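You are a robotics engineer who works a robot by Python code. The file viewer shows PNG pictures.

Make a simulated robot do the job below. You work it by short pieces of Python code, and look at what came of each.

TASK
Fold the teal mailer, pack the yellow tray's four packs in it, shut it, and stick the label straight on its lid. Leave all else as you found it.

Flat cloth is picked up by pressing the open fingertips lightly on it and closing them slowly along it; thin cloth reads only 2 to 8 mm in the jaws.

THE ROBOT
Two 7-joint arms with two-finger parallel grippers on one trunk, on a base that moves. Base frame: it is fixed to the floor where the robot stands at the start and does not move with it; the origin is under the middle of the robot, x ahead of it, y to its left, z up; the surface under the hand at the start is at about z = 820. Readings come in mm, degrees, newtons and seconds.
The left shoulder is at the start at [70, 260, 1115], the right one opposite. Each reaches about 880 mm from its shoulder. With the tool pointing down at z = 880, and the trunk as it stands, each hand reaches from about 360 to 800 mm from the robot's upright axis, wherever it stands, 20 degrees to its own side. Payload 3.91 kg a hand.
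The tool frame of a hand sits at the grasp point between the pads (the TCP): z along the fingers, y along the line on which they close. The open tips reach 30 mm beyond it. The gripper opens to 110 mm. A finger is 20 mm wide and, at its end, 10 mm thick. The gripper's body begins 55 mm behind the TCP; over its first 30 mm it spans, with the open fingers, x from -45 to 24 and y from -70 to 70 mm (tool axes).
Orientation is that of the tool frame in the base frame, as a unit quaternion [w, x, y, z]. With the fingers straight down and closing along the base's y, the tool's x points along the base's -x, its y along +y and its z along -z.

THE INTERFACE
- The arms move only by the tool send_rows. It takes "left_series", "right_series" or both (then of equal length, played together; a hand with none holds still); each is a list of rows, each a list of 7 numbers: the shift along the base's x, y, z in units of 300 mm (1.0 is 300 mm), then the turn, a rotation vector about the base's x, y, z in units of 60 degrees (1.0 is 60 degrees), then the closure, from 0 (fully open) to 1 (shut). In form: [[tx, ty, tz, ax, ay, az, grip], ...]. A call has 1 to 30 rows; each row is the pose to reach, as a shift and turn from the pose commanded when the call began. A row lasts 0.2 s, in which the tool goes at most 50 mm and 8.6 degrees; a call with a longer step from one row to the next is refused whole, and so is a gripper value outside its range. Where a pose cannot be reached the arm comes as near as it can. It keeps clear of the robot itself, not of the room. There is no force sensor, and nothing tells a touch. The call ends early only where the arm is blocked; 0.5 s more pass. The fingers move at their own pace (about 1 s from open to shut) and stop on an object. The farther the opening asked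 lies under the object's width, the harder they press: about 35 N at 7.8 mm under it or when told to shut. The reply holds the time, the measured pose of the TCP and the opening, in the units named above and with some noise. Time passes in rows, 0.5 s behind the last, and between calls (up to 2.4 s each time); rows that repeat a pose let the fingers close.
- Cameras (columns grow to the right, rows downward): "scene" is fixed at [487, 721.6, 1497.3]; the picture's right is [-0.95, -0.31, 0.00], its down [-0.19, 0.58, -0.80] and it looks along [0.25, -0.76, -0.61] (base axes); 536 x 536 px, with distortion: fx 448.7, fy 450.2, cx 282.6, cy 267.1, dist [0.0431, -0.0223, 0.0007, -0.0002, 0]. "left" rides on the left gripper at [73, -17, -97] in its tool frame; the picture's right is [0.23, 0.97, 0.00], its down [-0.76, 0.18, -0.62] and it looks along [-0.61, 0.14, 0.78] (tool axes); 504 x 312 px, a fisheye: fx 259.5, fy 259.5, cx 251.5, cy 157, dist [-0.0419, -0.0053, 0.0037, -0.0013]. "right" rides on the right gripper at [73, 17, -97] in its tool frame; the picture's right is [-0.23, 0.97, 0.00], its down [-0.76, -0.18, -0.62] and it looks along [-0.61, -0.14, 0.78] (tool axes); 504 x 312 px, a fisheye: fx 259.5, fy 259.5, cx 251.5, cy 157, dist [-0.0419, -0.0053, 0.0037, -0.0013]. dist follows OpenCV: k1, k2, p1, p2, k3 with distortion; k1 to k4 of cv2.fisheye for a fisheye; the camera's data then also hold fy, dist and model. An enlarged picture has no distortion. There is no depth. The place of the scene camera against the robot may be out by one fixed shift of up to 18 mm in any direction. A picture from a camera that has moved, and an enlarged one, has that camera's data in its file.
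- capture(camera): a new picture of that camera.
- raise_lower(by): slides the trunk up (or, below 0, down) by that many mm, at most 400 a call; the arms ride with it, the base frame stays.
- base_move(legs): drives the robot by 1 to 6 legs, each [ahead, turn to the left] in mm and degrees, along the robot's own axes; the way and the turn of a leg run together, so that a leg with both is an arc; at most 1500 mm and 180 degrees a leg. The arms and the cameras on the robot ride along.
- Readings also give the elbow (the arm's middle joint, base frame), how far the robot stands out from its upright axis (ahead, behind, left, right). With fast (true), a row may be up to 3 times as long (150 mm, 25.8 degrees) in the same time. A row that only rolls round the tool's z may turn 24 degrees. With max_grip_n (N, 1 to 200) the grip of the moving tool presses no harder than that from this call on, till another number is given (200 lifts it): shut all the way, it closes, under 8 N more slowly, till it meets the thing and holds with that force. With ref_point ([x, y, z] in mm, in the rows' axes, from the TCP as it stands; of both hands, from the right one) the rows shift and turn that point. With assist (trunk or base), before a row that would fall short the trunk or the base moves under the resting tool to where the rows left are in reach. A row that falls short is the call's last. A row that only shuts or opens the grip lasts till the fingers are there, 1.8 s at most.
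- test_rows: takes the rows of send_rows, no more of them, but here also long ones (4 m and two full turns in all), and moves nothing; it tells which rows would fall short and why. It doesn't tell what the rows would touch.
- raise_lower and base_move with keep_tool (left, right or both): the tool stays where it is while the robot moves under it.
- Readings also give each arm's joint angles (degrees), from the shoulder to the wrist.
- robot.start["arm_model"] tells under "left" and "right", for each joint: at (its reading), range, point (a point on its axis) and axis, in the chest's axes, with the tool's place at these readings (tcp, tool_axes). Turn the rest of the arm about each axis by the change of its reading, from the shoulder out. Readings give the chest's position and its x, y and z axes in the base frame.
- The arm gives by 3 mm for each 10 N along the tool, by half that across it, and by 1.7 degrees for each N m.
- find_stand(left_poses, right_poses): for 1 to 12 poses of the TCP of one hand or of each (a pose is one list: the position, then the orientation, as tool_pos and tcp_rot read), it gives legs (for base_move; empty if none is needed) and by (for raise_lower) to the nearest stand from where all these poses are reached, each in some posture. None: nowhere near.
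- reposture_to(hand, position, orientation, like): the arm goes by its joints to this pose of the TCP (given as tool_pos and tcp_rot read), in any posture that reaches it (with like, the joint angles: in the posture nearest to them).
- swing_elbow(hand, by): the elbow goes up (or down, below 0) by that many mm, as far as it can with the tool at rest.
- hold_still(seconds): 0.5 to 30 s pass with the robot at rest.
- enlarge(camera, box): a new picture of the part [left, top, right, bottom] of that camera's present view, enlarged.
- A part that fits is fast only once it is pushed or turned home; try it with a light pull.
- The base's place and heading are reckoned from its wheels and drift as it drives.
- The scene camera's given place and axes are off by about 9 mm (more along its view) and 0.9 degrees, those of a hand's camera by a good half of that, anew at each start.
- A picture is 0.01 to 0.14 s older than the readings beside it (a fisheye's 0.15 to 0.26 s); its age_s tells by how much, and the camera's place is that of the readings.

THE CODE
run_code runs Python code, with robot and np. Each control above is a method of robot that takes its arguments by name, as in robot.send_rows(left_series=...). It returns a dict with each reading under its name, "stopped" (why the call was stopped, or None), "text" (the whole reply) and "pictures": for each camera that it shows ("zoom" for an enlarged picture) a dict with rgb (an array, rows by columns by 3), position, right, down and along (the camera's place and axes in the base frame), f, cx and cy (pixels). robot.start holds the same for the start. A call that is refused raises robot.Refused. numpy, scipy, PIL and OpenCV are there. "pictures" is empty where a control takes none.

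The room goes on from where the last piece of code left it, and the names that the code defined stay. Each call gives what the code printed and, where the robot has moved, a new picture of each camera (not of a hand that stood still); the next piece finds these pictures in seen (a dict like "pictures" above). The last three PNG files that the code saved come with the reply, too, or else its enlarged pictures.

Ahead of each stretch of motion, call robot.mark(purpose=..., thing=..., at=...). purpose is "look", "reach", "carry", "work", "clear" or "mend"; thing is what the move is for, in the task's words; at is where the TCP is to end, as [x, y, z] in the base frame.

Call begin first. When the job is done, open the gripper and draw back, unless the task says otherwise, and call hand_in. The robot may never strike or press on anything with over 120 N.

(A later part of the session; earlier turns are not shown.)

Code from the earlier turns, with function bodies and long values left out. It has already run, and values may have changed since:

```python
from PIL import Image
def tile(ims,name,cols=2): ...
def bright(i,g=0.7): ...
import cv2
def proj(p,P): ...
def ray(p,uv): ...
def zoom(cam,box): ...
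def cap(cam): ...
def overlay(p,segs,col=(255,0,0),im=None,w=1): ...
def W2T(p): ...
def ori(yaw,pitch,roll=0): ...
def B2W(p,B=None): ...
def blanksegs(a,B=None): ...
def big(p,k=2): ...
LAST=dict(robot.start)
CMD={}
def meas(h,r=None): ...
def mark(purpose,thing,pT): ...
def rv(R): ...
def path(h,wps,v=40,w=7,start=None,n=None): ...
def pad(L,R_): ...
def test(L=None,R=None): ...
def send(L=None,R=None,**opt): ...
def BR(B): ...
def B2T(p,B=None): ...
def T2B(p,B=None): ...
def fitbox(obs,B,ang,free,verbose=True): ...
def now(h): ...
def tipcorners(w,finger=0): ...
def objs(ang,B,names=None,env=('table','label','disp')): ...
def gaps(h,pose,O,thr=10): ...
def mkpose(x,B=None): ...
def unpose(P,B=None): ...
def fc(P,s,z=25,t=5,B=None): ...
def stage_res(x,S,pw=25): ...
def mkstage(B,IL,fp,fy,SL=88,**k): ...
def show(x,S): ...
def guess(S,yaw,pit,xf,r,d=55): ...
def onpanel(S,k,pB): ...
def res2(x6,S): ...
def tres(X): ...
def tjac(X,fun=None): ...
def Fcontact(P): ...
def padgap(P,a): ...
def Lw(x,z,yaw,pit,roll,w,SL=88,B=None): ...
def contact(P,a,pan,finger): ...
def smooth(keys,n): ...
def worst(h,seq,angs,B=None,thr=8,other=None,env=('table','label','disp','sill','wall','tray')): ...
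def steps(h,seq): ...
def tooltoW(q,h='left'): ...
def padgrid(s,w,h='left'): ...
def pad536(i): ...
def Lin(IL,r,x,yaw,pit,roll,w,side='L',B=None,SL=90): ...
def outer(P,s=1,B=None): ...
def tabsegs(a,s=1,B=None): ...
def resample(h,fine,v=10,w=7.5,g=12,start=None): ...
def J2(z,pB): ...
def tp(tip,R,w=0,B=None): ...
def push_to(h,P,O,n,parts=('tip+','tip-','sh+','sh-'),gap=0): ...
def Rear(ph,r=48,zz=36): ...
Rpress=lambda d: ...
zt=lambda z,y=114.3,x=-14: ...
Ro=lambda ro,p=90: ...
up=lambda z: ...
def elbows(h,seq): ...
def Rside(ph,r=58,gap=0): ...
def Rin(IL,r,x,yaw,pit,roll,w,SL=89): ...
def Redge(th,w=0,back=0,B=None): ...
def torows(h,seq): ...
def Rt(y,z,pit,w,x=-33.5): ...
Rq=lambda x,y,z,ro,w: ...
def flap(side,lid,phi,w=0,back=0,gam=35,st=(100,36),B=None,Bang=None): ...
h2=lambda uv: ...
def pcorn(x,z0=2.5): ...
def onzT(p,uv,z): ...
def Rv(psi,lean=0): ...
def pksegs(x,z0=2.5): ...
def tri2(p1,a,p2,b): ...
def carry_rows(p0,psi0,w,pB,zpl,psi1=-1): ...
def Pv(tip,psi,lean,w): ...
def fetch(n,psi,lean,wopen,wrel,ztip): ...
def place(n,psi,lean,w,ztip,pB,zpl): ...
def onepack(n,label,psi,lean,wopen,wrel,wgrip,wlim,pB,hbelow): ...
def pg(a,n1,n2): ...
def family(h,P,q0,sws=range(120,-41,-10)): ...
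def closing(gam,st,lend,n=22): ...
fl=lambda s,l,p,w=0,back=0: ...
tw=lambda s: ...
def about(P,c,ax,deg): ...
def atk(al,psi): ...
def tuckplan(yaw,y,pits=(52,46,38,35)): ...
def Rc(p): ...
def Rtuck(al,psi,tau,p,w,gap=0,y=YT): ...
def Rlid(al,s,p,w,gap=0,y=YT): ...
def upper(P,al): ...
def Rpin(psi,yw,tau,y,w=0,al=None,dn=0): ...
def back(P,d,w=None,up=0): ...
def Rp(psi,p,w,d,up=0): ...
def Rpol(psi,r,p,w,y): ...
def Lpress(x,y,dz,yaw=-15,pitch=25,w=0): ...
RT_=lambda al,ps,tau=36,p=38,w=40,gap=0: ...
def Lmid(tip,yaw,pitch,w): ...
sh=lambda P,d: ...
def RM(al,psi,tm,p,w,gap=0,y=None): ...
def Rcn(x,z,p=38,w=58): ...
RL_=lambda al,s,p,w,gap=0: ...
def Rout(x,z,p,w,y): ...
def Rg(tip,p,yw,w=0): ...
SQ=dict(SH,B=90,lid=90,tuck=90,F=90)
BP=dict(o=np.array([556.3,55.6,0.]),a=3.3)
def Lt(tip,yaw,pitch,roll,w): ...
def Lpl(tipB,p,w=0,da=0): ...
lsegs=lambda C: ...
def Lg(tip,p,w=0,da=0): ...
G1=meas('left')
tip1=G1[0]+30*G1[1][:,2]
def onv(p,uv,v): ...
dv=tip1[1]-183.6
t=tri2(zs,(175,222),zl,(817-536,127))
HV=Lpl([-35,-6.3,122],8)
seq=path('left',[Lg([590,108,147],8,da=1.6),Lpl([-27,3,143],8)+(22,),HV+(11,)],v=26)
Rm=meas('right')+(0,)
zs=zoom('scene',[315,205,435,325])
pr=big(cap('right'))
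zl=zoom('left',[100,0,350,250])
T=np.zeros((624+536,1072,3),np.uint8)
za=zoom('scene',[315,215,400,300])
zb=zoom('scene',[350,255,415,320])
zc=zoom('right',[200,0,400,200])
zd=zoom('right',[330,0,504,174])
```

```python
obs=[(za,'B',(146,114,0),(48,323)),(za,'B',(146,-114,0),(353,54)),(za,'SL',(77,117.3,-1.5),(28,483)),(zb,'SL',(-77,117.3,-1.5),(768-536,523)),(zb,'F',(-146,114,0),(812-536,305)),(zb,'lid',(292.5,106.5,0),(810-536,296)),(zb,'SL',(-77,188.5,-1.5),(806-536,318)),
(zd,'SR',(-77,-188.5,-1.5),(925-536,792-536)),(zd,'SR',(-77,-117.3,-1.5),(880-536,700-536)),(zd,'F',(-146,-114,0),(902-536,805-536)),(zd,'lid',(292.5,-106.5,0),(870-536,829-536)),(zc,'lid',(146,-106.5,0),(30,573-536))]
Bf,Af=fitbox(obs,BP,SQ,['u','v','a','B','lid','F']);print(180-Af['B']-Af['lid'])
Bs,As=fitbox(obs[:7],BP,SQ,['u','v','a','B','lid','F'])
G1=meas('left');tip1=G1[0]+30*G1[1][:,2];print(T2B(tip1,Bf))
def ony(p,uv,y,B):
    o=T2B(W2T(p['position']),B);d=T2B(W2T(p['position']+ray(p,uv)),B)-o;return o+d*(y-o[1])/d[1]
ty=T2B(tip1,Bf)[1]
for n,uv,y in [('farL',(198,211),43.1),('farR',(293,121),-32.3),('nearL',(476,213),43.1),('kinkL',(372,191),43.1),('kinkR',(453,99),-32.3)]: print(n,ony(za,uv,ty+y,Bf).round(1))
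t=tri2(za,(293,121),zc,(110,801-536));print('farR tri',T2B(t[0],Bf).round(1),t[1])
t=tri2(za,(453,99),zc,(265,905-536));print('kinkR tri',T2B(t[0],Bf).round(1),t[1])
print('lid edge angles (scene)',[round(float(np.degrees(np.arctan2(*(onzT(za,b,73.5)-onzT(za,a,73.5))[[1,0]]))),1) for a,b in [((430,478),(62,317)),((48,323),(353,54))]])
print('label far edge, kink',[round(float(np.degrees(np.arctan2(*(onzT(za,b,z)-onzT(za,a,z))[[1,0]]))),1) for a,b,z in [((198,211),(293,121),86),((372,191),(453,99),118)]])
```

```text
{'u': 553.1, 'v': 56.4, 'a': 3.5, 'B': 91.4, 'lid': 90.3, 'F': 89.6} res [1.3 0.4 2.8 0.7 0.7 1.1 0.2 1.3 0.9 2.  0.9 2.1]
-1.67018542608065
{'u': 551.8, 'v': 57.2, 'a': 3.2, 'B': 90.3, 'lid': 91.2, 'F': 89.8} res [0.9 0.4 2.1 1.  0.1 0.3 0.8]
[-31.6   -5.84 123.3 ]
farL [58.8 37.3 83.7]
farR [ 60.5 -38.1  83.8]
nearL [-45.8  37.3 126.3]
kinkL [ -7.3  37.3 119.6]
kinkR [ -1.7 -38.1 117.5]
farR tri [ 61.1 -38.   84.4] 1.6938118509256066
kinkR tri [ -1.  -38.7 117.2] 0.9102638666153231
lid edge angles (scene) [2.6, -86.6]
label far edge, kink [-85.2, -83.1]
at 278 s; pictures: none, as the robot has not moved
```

```python
BP=dict(o=np.array([552.6,56.7,0.]),a=3.4);SQ=dict(SQ,B=90.8,lid=90.8,F=89.8);ANG=dict(SQ)
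DEV=meas('left')[0]-CMD['left'][0];print(DEV,T2B(tip1,BP))
def Lq(x,z,p,w=0,y=-5.5): P=Lpl([x,y,z],p,w,da=-.5);return P[0]-DEV,P[1],w
seqL=[Lq(-32.5,118,8),Lq(-33.6,113,8),Lq(-35.8,107,9),Lq(-37.8,101,11),Lq(-39,95,13),Lq(-39.7,90.5,14),Lq(-39.9,89,14)]
print(gaps('left',Lpl([-39.9,-5.5,89],14),objs(SQ,BP,env=('table',)),14))
def Rd(x,z,roll,w=30,pitch=90): R=BR(BP)@ori(0,pitch,roll);return B2T([x,0,z],BP)-30*R[:,2],R,w
Rn=now('right')[0]
for roll in (0,180):
    S=path('right',[Rd(39,96,roll)],w=8);S2=[Rd(39,69,roll),Rd(0,68,roll),Rd(-38,66,roll)]
    print(roll,len(S),round(np.degrees(np.linalg.norm(rv(S[-1][1]@Rn[1].T)))),test(R=S+S2));print(elbows('right',S+S2).round()[[0,len(S)//2,-4,-3,-1]])
    worst('right',S+S2[:1],SQ,other=seqL,thr=25)
```

```text
[0.05 1.19 1.24] [-31.13  -6.15 123.3 ]
{'sh-:F': 8.2, 'tip-:lid': 7.2, 'sh-:lid': 6.5, 'sh-:tuck': 11.5}
0 13 100 every row is in reach
[[ 438. -354.  397.   64.   25.  -86.   97.  -49.  -31.   51.    0.]
 [ 461. -242.  394.   65.    7.  -80.   80.  -76.  -37.  107.    0.]
 [ 465. -132.  434.   71.   -9.  -88.   48.  -81.  -17.  142.    0.]
 [ 458. -124.  421.   69.  -11.  -90.   43.  -77.  -17.  139.    0.]
 [ 462. -169.  406.   68.   -4.  -94.   71.  -80.  -20.  160.    0.]]
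right 14 rows {'tip+:lid': (-4.3, 13), 'tip-:lid': (-4.3, 13), 'tip+:B': (23.5, 13), 'tip-:B': (23.5, 13), 'sh+:B': (23.5, 13), 'sh-:B': (23.5, 13), 'sh+:lid': (17.7, 13), 'sh-:lid': (17.7, 13), 'cam:Lrail': (24.8, 13)}
180 12 90 every row is in reach
[[ 442. -356.  407.   66.   25.  -89.   95.  -47.  -25.   38.    0.]
 [ 483. -247.  458.   77.    8. -100.   76.  -60.   -7.    6.    0.]
 [ 476. -125.  484.   81.  -11. -115.   56.  -66.    5.  -23.    0.]
 [ 469. -117.  465.   78.  -12. -117.   52.  -64.    6.  -25.    0.]
 [ 477. -156.  458.   77.   -6. -112.   75.  -67.   -7.  -11.    0.]]
right 13 rows {'tip+:lid': (-4.3, 12), 'tip+:B': (23.5, 12), 'tip-:B': (23.5, 12), 'tip-:lid': (-4.3, 12), 'sh+:B': (23.5, 12), 'sh-:B': (23.5, 12), 'sh+:lid': (17.7, 12), 'sh-:lid': (17.7, 12)}
at 278 s; pictures: scene
```

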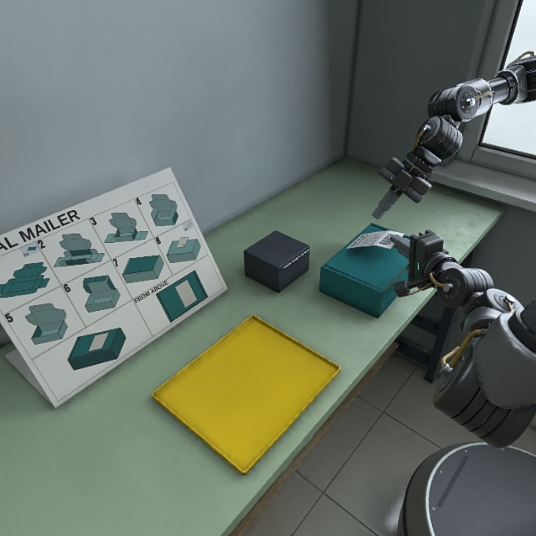

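```python
def Rd(x,z,w=30,pitch=74):
    R=BR(BP)@ori(0,pitch,180);C=tipcorners(w,0)@R.T;lo=C[C[:,2]<C[:,2].min()+.5].mean(0);return B2T([x,0,z],BP)-lo,R,w
Rn=now('right')[0]
seqR=path('right',[Rd(40,92)],w=7.6);seqR=[(p,R,0 if w<5 else 15 if w<22 else 30) for p,R,w in seqR]
S2=[Rd(40,69),Rd(0,68),Rd(-38,66)]
print(len(seqR),test(L=seqL,R=seqR+S2));print(elbows('right',seqR+S2).round()[[0,5,-4,-3,-1]])
worst('right',seqR+S2[:1],SQ,other=seqL,thr=25)
print([fc(P,0,30,0).round().tolist() for P in seqR])
mark('carry','label',seqL[-1][0]);r=send(L=seqL,R=seqR)
za=zoom('scene',[315,205,425,315]);zl=zoom('left',[130,0,330,200]);pr=big(cap('right'))
LT=np.array([[-56.7,38,70.5],[-56.7,-38,70.5],[57.8,-38,73.6],[57.8,38,73.6]]);LTs=[B2W(np.r_[LT,LT[:1]],BP)]
T=np.zeros((624+536,1072,3),np.uint8);T[:624,:1008]=overlay(pr,LTs,im=bright(pr['rgb'],.9));T[624:,:536]=overlay(za,LTs,im=za['rgb']);T[624:624+504,536:1040]=overlay(zl,LTs,im=bright(zl['rgb']));Image.fromarray(T).save('i1.png')
```

```text
13 every row is in reach
[[ 441. -356.  406.   66.   25.  -89.   96.  -47.  -27.   39.    0.]
 [ 475. -280.  442.   74.   13.  -98.   86.  -56.  -22.   17.    0.]
 [ 481. -155.  477.   80.   -6. -113.   72.  -63.  -18.  -14.    0.]
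 [ 477. -150.  461.   78.   -7. -114.   69.  -60.  -19.  -16.    0.]
 [ 477. -162.  451.   76.   -5. -114.   86.  -66.  -28.   -1.    0.]]
right 14 rows {'tip+:lid': (-5.1, 13), 'tip-:lid': (-5.1, 13), 'tip+:B': (13.5, 13), 'tip-:B': (13.5, 13), 'sh+:lid': (16.2, 13), 'sh-:lid': (16.2, 13)}
[[45.0, -58.0, 125.0], [45.0, -53.0, 122.0], [45.0, -48.0, 119.0], [45.0, -43.0, 116.0], [45.0, -38.0, 114.0], [45.0, -33.0, 111.0], [45.0, -28.0, 108.0], [46.0, -24.0, 105.0], [46.0, -19.0, 103.0], [47.0, -14.0, 101.0], [48.0, -10.0, 98.0], [48.0, -5.0, 96.0], [49.0, 0.0, 94.0]]
t 281.3 stopped None chest [ 45.7  34.  549.5] -0.6
 l tcp [486.5  62.9  95.4] w 0.1 el [202. 408. 197.] q [12, 22, -80, 100, 47, -18, -64] dev [-0.6  1.6  1.3] [ 0.2 -0.   0.4]
 r tcp [592.4  59.2 122.8] w 30.1 el [ 477. -151.  476.] q [80, -8, -113, 71, -64, -18, -14] dev [-1.3  0.1  0.3] [-0.5  0.2 -0.5]
at 281 s; pictures: scene, right, left, i1.png
```

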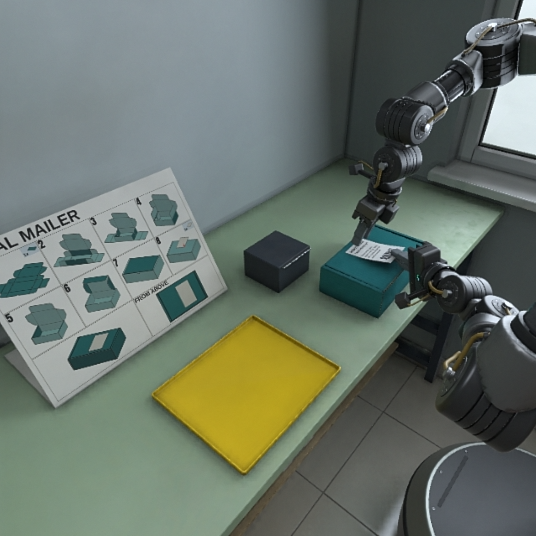

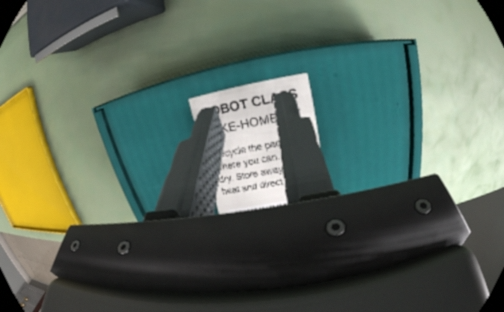

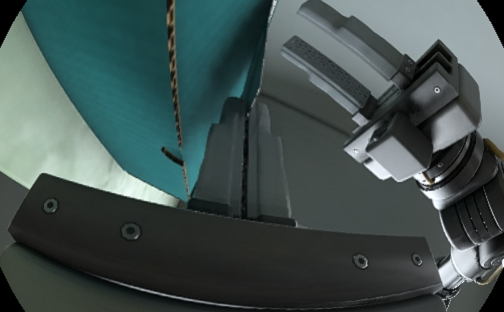

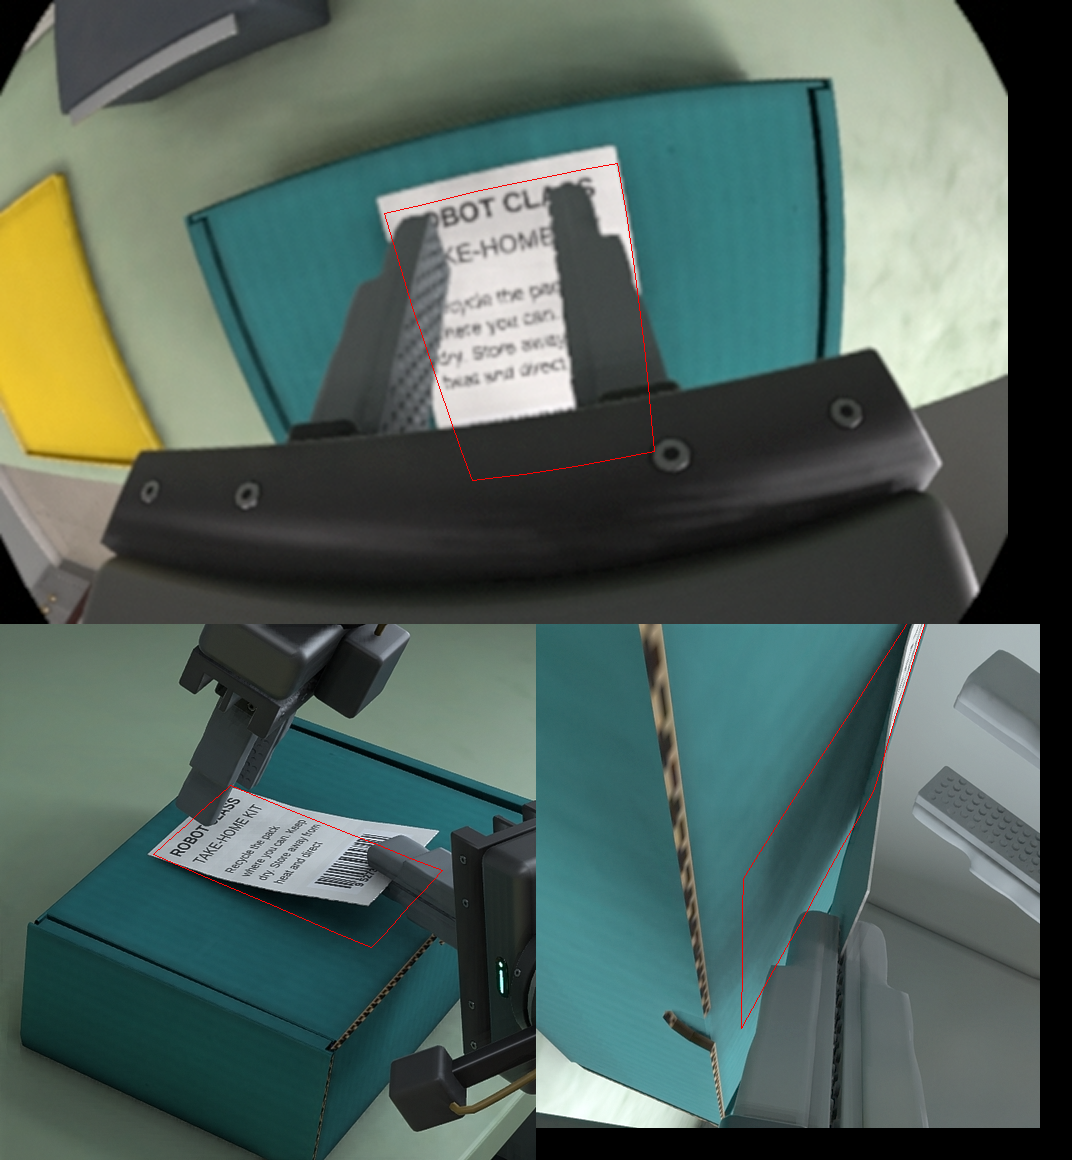

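```python
zr=zoom('right',[70,0,440,312]);print(zr['rgb'].shape)
def rect(p,B,z=73.5,xr=(-90,95),yr=(-135,135),s=4):
    xs=np.arange(xr[1],xr[0],-1/s);ys=np.arange(yr[1],yr[0],-1/s);X,Y=np.meshgrid(xs,ys,indexing='ij')
    uv=proj(p,B2W(np.c_[X.ravel(),Y.ravel(),np.full(X.size,z)],B)).reshape(*X.shape,2).astype(np.float32)
    return cv2.remap(p['rgb'],uv[...,0],uv[...,1],cv2.INTER_CUBIC),xs,ys
import cv2
pr0=cap('right');im,xs,ys=rect(pr0,BP)
Image.fromarray(im).save('i1.png')
f=im.astype(float);white=f[...,0];teal=f[...,2]-f[...,0]
def edge(sig,x0,x1,yl):
    out=[]
    for y in yl:
        j=np.argmin(abs(ys-y));i0,i1=np.argmin(abs(xs-x0)),np.argmin(abs(xs-x1));c=sig[i0:i1,j-2:j+3].mean(1);g=np.abs(np.gradient(c));k=g.argmax();w=g[max(k-5,0):k+6];out.append((xs[i0:i1][max(k-5,0):k+6]*w).sum()/w.sum())
    return np.polyfit(yl,out,1),np.round(out,1)
for n,(c,o) in dict(label=edge(white,69,56,np.arange(-30,31,6.)),lid=edge(white,90,70,np.arange(-95,96,19.))).items(): print(n,'angle',round(-np.degrees(np.arctan(c[0])),2),'x',round(c[1],1),o)
```

```text
(504, 504, 3)
label angle -0.02 x 63.8 [63.8 63.8 63.8 63.8 63.8 63.8 63.8 63.8 63.9 63.8 63.8]
lid angle -0.69 x 78.9 [79.  77.4 77.8 77.7 77.8 79.4 79.5 79.7 79.7 79.8 79.9]
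at 281 s; pictures: i1.png
```

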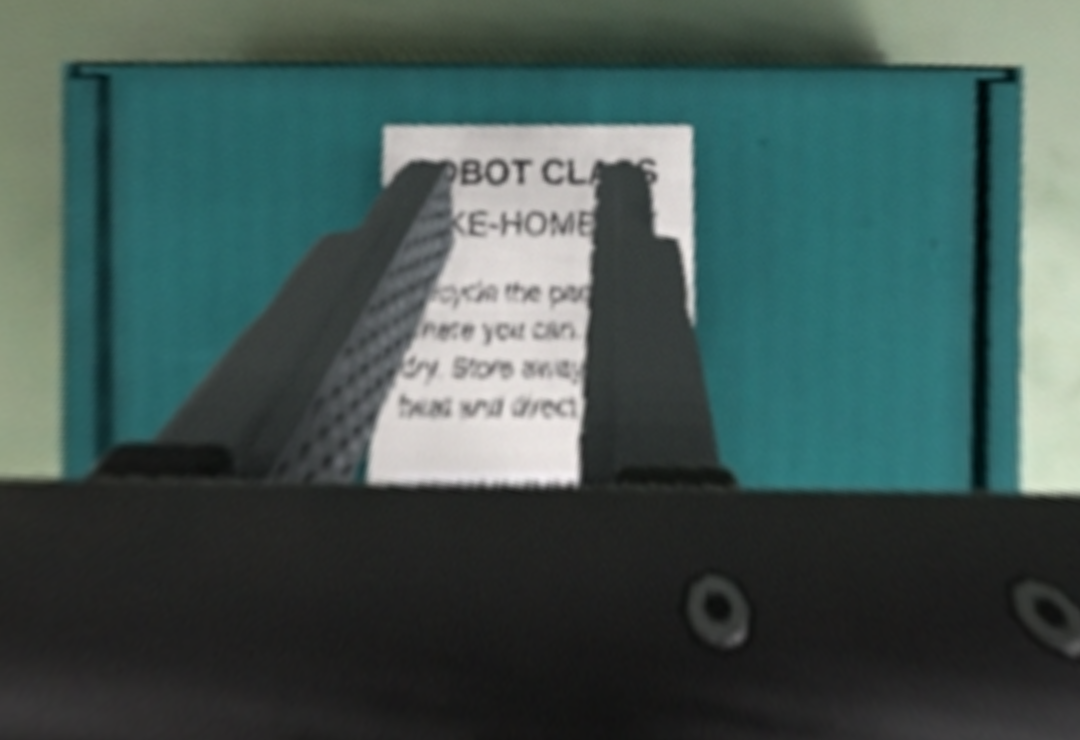

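```python
seqR=[Rd(41.5,z) for z in (84,77,72.5,69.5,68.5)]
mark('work','label',seqR[-1][0]);r=send(R=seqR)
print(T2B((tipcorners(30,0)@meas('right')[1].T+meas('right')[0]),BP).round(1))
Ln=now('left')[0];L0=(Ln[0]+[0,0,3.5],Ln[1],13)
seqL=[L0,L0]+path('left',[back(L0,12,13),back(L0,38,18)],v=14,start=L0)
Lm_=[(P[0]+DEV,P[1],P[2]) for P in seqL];worst('left',Lm_,SQ,thr=8)
if 1.0<(meas('right')[0]-CMD['right'][0])[2]<8:
    mark('clear','label',seqL[-1][0]);r=send(L=seqL)
za=zoom('scene',[315,205,425,315]);zl=zoom('left',[130,0,330,200]);pr0=cap('right')
tile([overlay(za,LTs,im=za['rgb']),bright(zl['rgb']),cv2.resize(rect(pr0,BP)[0],None,fx=.5,fy=.5)],'i1.png',3)
```

```text
t 282.6 stopped None chest [ 45.   33.  550.7] -0.6
 r tcp [594.3  59.9 104.1] w 29.6 el [ 473. -149.  464.] q [78, -8, -114, 68, -61, -18, -16] dev [-0.8  0.7  5.1] [-0.3  0.1 -0.3]
[[ 40.8  25.1  73.4]
 [ 40.6 -23.9  73.7]
 [ 59.1  25.   78.6]
 [ 58.8 -24.   78.9]]
left 5 rows {'sh-:F': (5.1, 0), 'tip-:lid': (4.4, 0), 'sh-:lid': (3.8, 0)}
t 284.7 stopped None chest [ 44.8  32.9 550.6] -0.6
 l tcp [455.7  79.5 108.9] w 18.3 el [181. 428. 203.] q [9, 26, -81, 106, 50, -18, -69] dev [1.5 0.8 3.4] [ 0.2 -0.2  0.4]
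at 285 s; pictures: scene, right, left, i1.png
```

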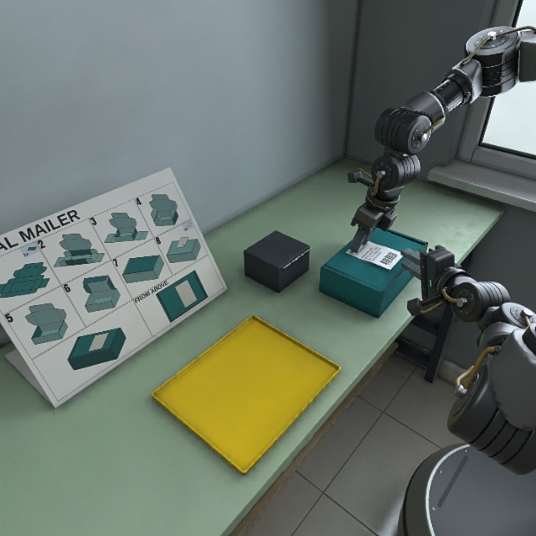

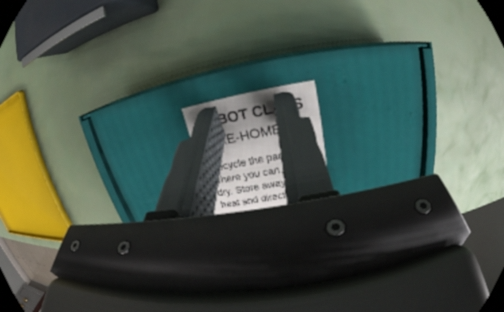

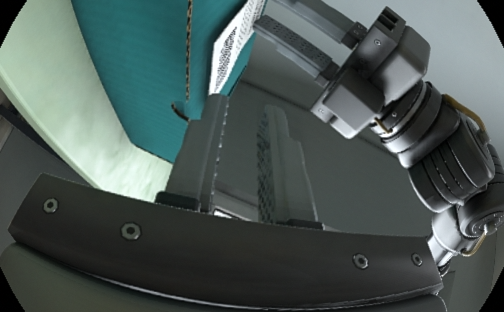

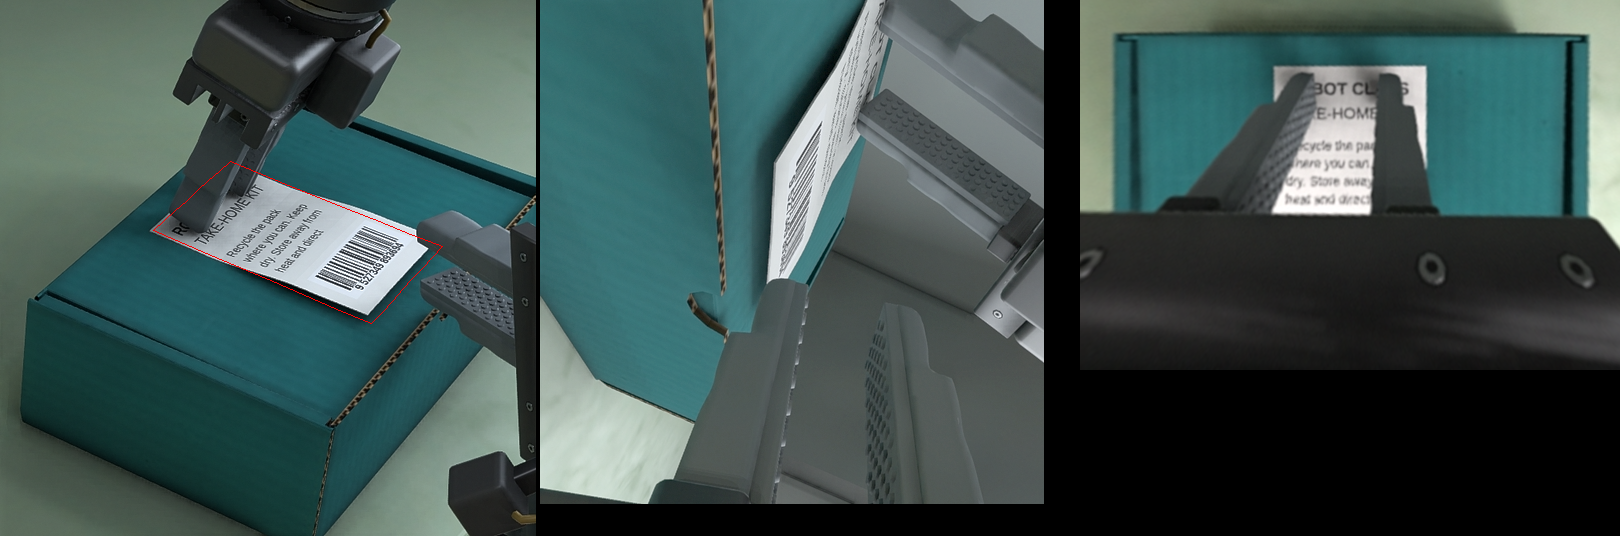

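```python
D=[(41,77),(30,83),(12,82),(3,76),(2.5,70.5),(2.5,67),(2.5,66.7),(2,75),(-10,82),(-30,81),(-39.5,74.5),(-40,69),(-40,65.3),(-40,65),(-40,65)]
seqR=[Rd(x,z) for x,z in D]
Ln=now('left')[0];LE=Lpl([-140,48,122],14,110)
seqL=path('left',[back(Ln,30,18),Lpl([-122,38,114],14,60),LE],v=22)
worst('left',seqL,SQ,other=seqR,thr=20);worst('right',seqR,dict(SQ),other=seqL,thr=0);print(len(seqL),test(L=seqL,R=seqR))
mark('work','label',seqR[6][0]);
Lp_,Rp_=pad(seqL,seqR)
r=send(L=Lp_[:7],R=Rp_[:7])
print(T2B((tipcorners(30,0)@meas('right')[1].T+meas('right')[0]),BP).round(1)[:2])
mark('work','label',seqR[-1][0]);r=send(L=Lp_[7:],R=Rp_[7:])
print(T2B((tipcorners(30,0)@meas('right')[1].T+meas('right')[0]),BP).round(1)[:2])
za=zoom('scene',[315,205,435,325]);zl=zoom('left',[110,0,310,200]);pr0=cap('right')
tile([za['rgb'],bright(zl['rgb']),cv2.resize(rect(pr0,BP)[0],None,fx=.5,fy=.5)],'i1.png',3)
```

```text
left 6 rows {'tip-:F': (14.9, 0), 'tip-:lid': (19.6, 0), 'tip-:tuck': (18.6, 0)}
right 15 rows {'tip+:lid': (-6.9, 13), 'tip-:lid': (-6.9, 13)}
6 every row is in reach
t 286.4 stopped None chest [ 44.2  33.2 549.7] -0.6
 l tcp [384.3 112.  128.9] w 110.0 el [129. 461. 208.] q [1, 31, -84, 118, 57, -14, -78] dev [0.4 2.3 0.6] [0.3 0.1 0.5]
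 r tcp [555.1  58.5 102.6] w 30.3 el [ 476. -156.  457.] q [78, -7, -114, 78, -63, -22, -8] dev [-1.1  1.6  5.4] [-0.2  0.  -0.2]
[[  1.6  26.   72. ]
 [  1.4 -23.   72.1]]
t 288.1 stopped None chest [ 44.6  33.  549.7] -0.6
 l tcp [384.4 111.9 129.1] w 110.0 el [129. 461. 208.] q [1, 31, -84, 118, 57, -14, -78] dev [0.5 2.1 0.8] [ 0.3 -0.   0.4]
 r tcp [513.2  54.1 101.3] w 29.7 el [ 475. -160.  456.] q [77, -6, -114, 86, -67, -27, 0] dev [-0.6 -0.3  5.8] [-0.2 -0.1 -0.4]
[[-40.4  24.2  70.7]
 [-40.7 -24.8  70.9]]
at 288 s; pictures: scene, right, left, i1.png
```

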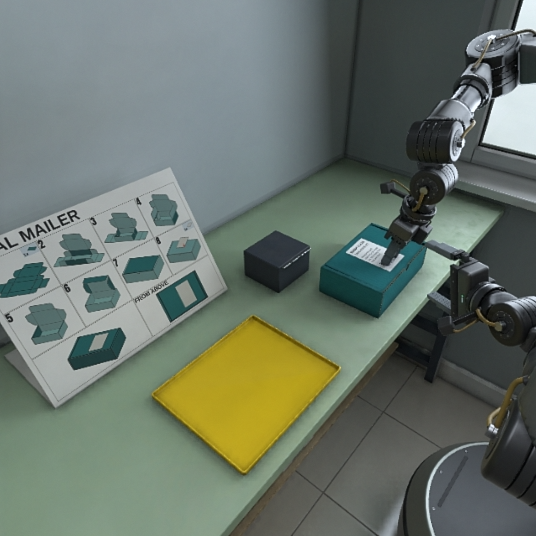

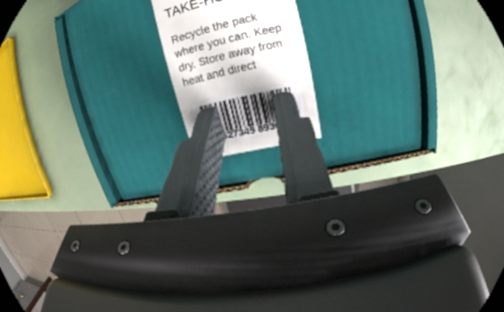

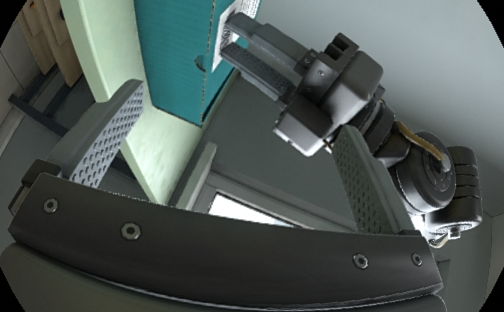

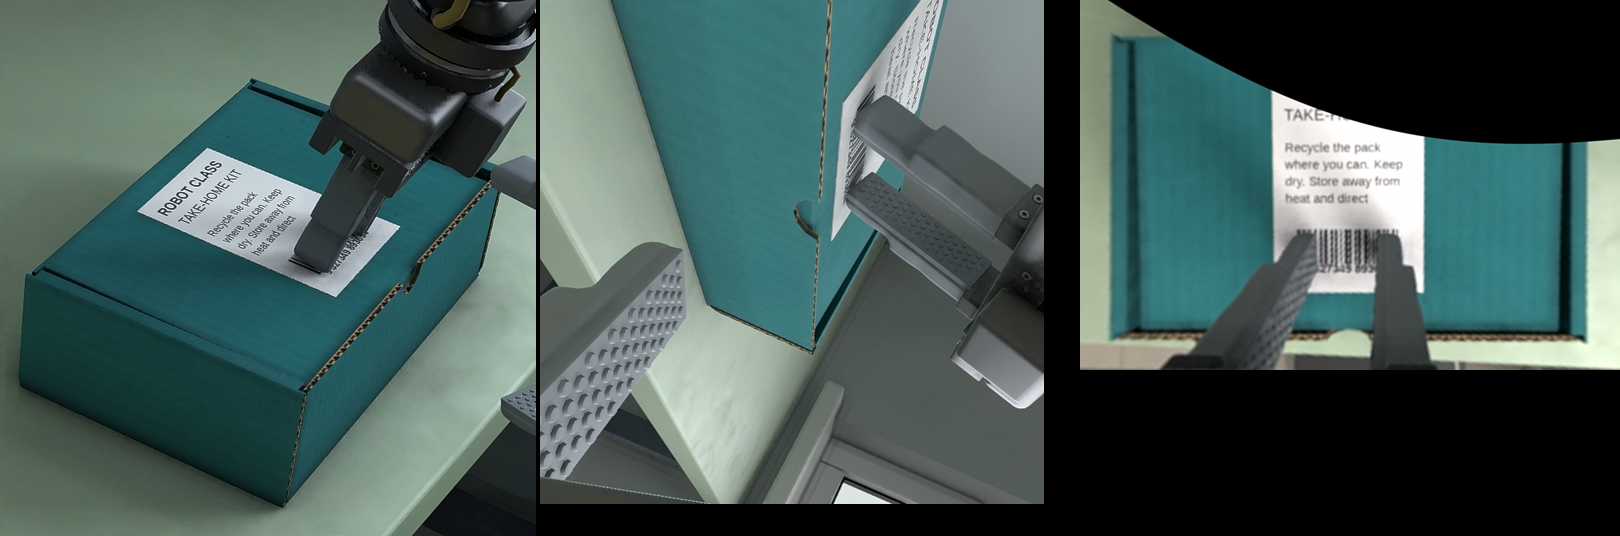

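```python
def Rdy(x,y,z,w): P=Rd(x,z,w);return sh(P,[0,y,0])
seqR=path('right',[Rd(-40,84)+(11,),Rdy(-42,-22,130,70),Rdy(-50,-62,185,110)],v=26)
worst('right',seqR[1:],SQ,other=[meas('left')+(110,)],thr=25);print(len(seqR),test(R=seqR))
mark('clear','teal mailer',seqR[-1][0]);r=send(R=seqR)
za=zoom('scene',[315,210,435,330]);zb=zoom('scene',[340,232,410,302]);zl=zoom('left',[175,0,275,100]);pr0=cap('right')
tile([za['rgb'],zb['rgb'],bright(zl['rgb']),cv2.resize(rect(pr0,BP)[0],None,fx=.49,fy=.49)],'i1.png',2)
```

```text
right 6 rows {'tip+:lid': (13.3, 0), 'tip-:lid': (13.3, 0), 'body:Ltip+': (13.7, 0)}
7 every row is in reach
t 290.0 stopped None chest [ 44.9  34.  547.9] -0.6
 r tcp [505.3  -6.8 215.5] w 110.1 el [ 492. -212.  576.] q [96, 1, -115, 111, -68, -18, 14] dev [-2.2  1.3 -0. ] [-0.3 -0.  -0.3]
at 290 s; pictures: scene, right, i1.png
```

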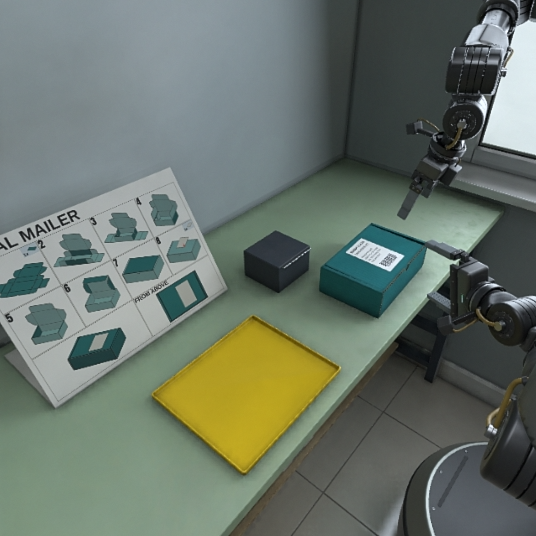

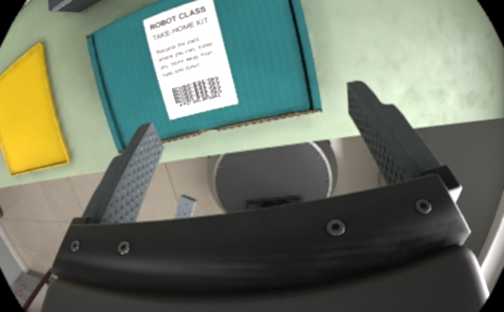

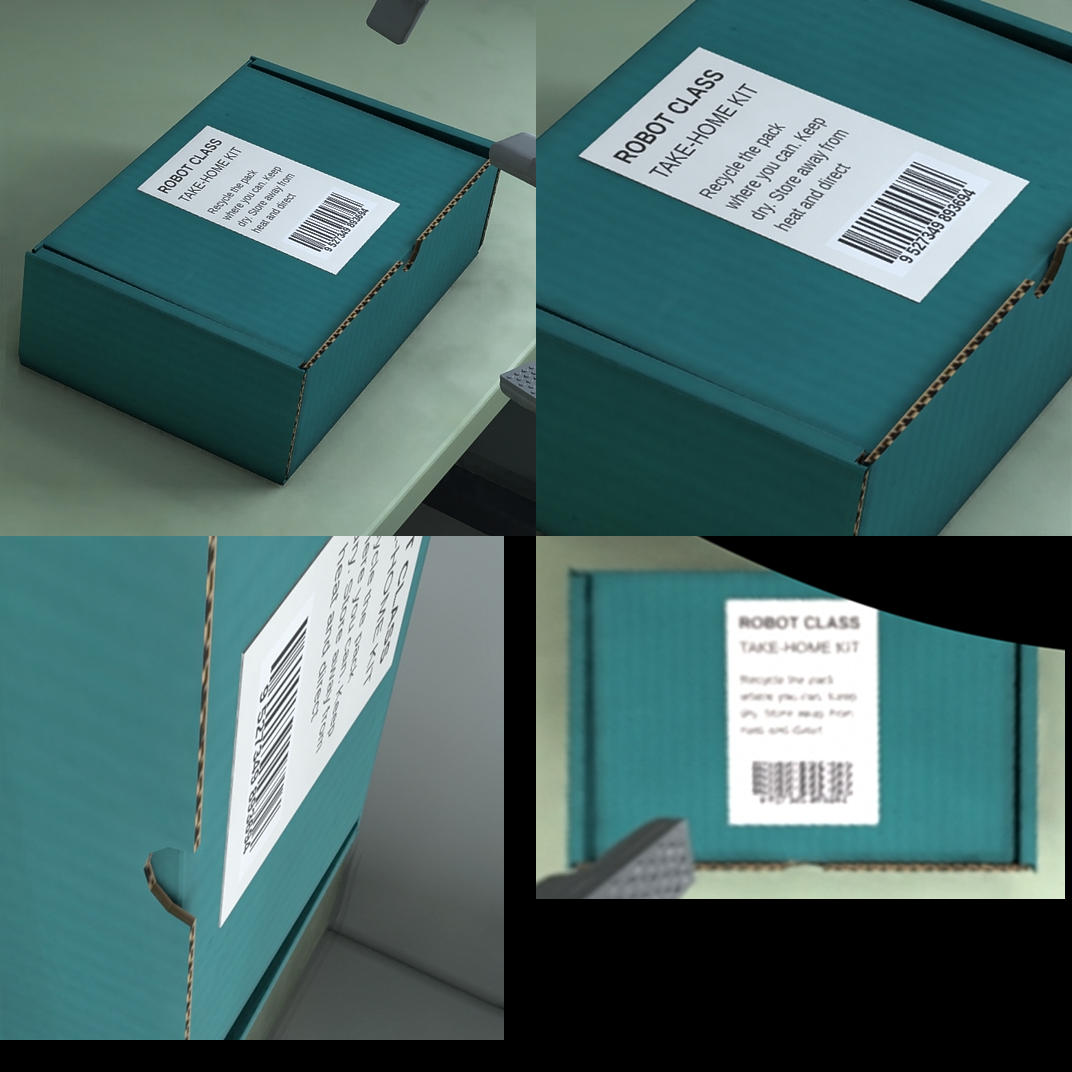

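```python
C=np.array([T2B(onzT(za,uv,z),BP) for uv,z in [((138,189),73.6),((208,126),73.6),((400,204),70.3),((336,274),70.3)]]);print(C.round(1))
ang=lambda a,b:round(float(np.degrees(np.arctan2(*(b-a)[[1,0]]))),1)
Lc_=[T2B(onzT(za,uv,z),BP) for uv,z in [((34,251),73.5),((250,61),73.5),((303,367),72.5),((487,163),72.5)]]
print('label long edges',ang(C[3],C[0]),ang(C[2],C[1]),'short',ang(C[0],C[1])+90,ang(C[3],C[2])+90,'| box back/front',ang(Lc_[0],Lc_[1])+90,ang(Lc_[2],Lc_[3])+90,'centre',C.mean(0).round(1))
s0=robot.start['pictures']['scene']['rgb'];s1=cap('scene')['rgb']
tile([s0,s1,np.clip(np.abs(s0.astype(int)-s1.astype(int))*3,0,255).astype(np.uint8)],'i1.png',3)
for h in ('left','right'): print(h,LAST[h+'_width'],min(gaps(h,meas(h)+(110,),objs(SQ,BP,env=()),400).values()))
```

```text
[[ 59.1  38.3  73.6]
 [ 59.1 -37.   73.6]
 [-54.2 -36.7  70.3]
 [-54.3  38.5  70.3]]
label long edges -0.1 -0.1 short 0.0 0.09999999999999432 | box back/front 0.0 -0.4000000000000057 centre [ 2.5  0.8 71.9]
left 110.0 70.6
right 110.1 109.8
at 290 s; pictures: i1.png
```

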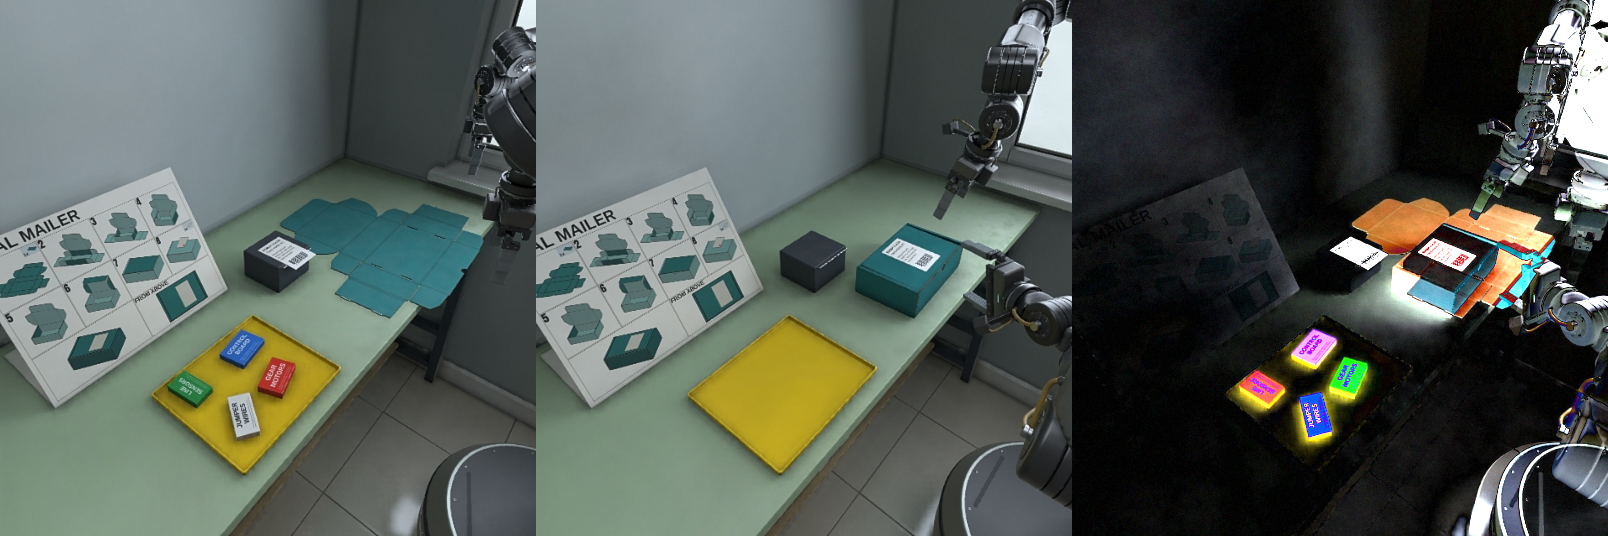

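Request:
hand_in()

```text
Handed in.
```

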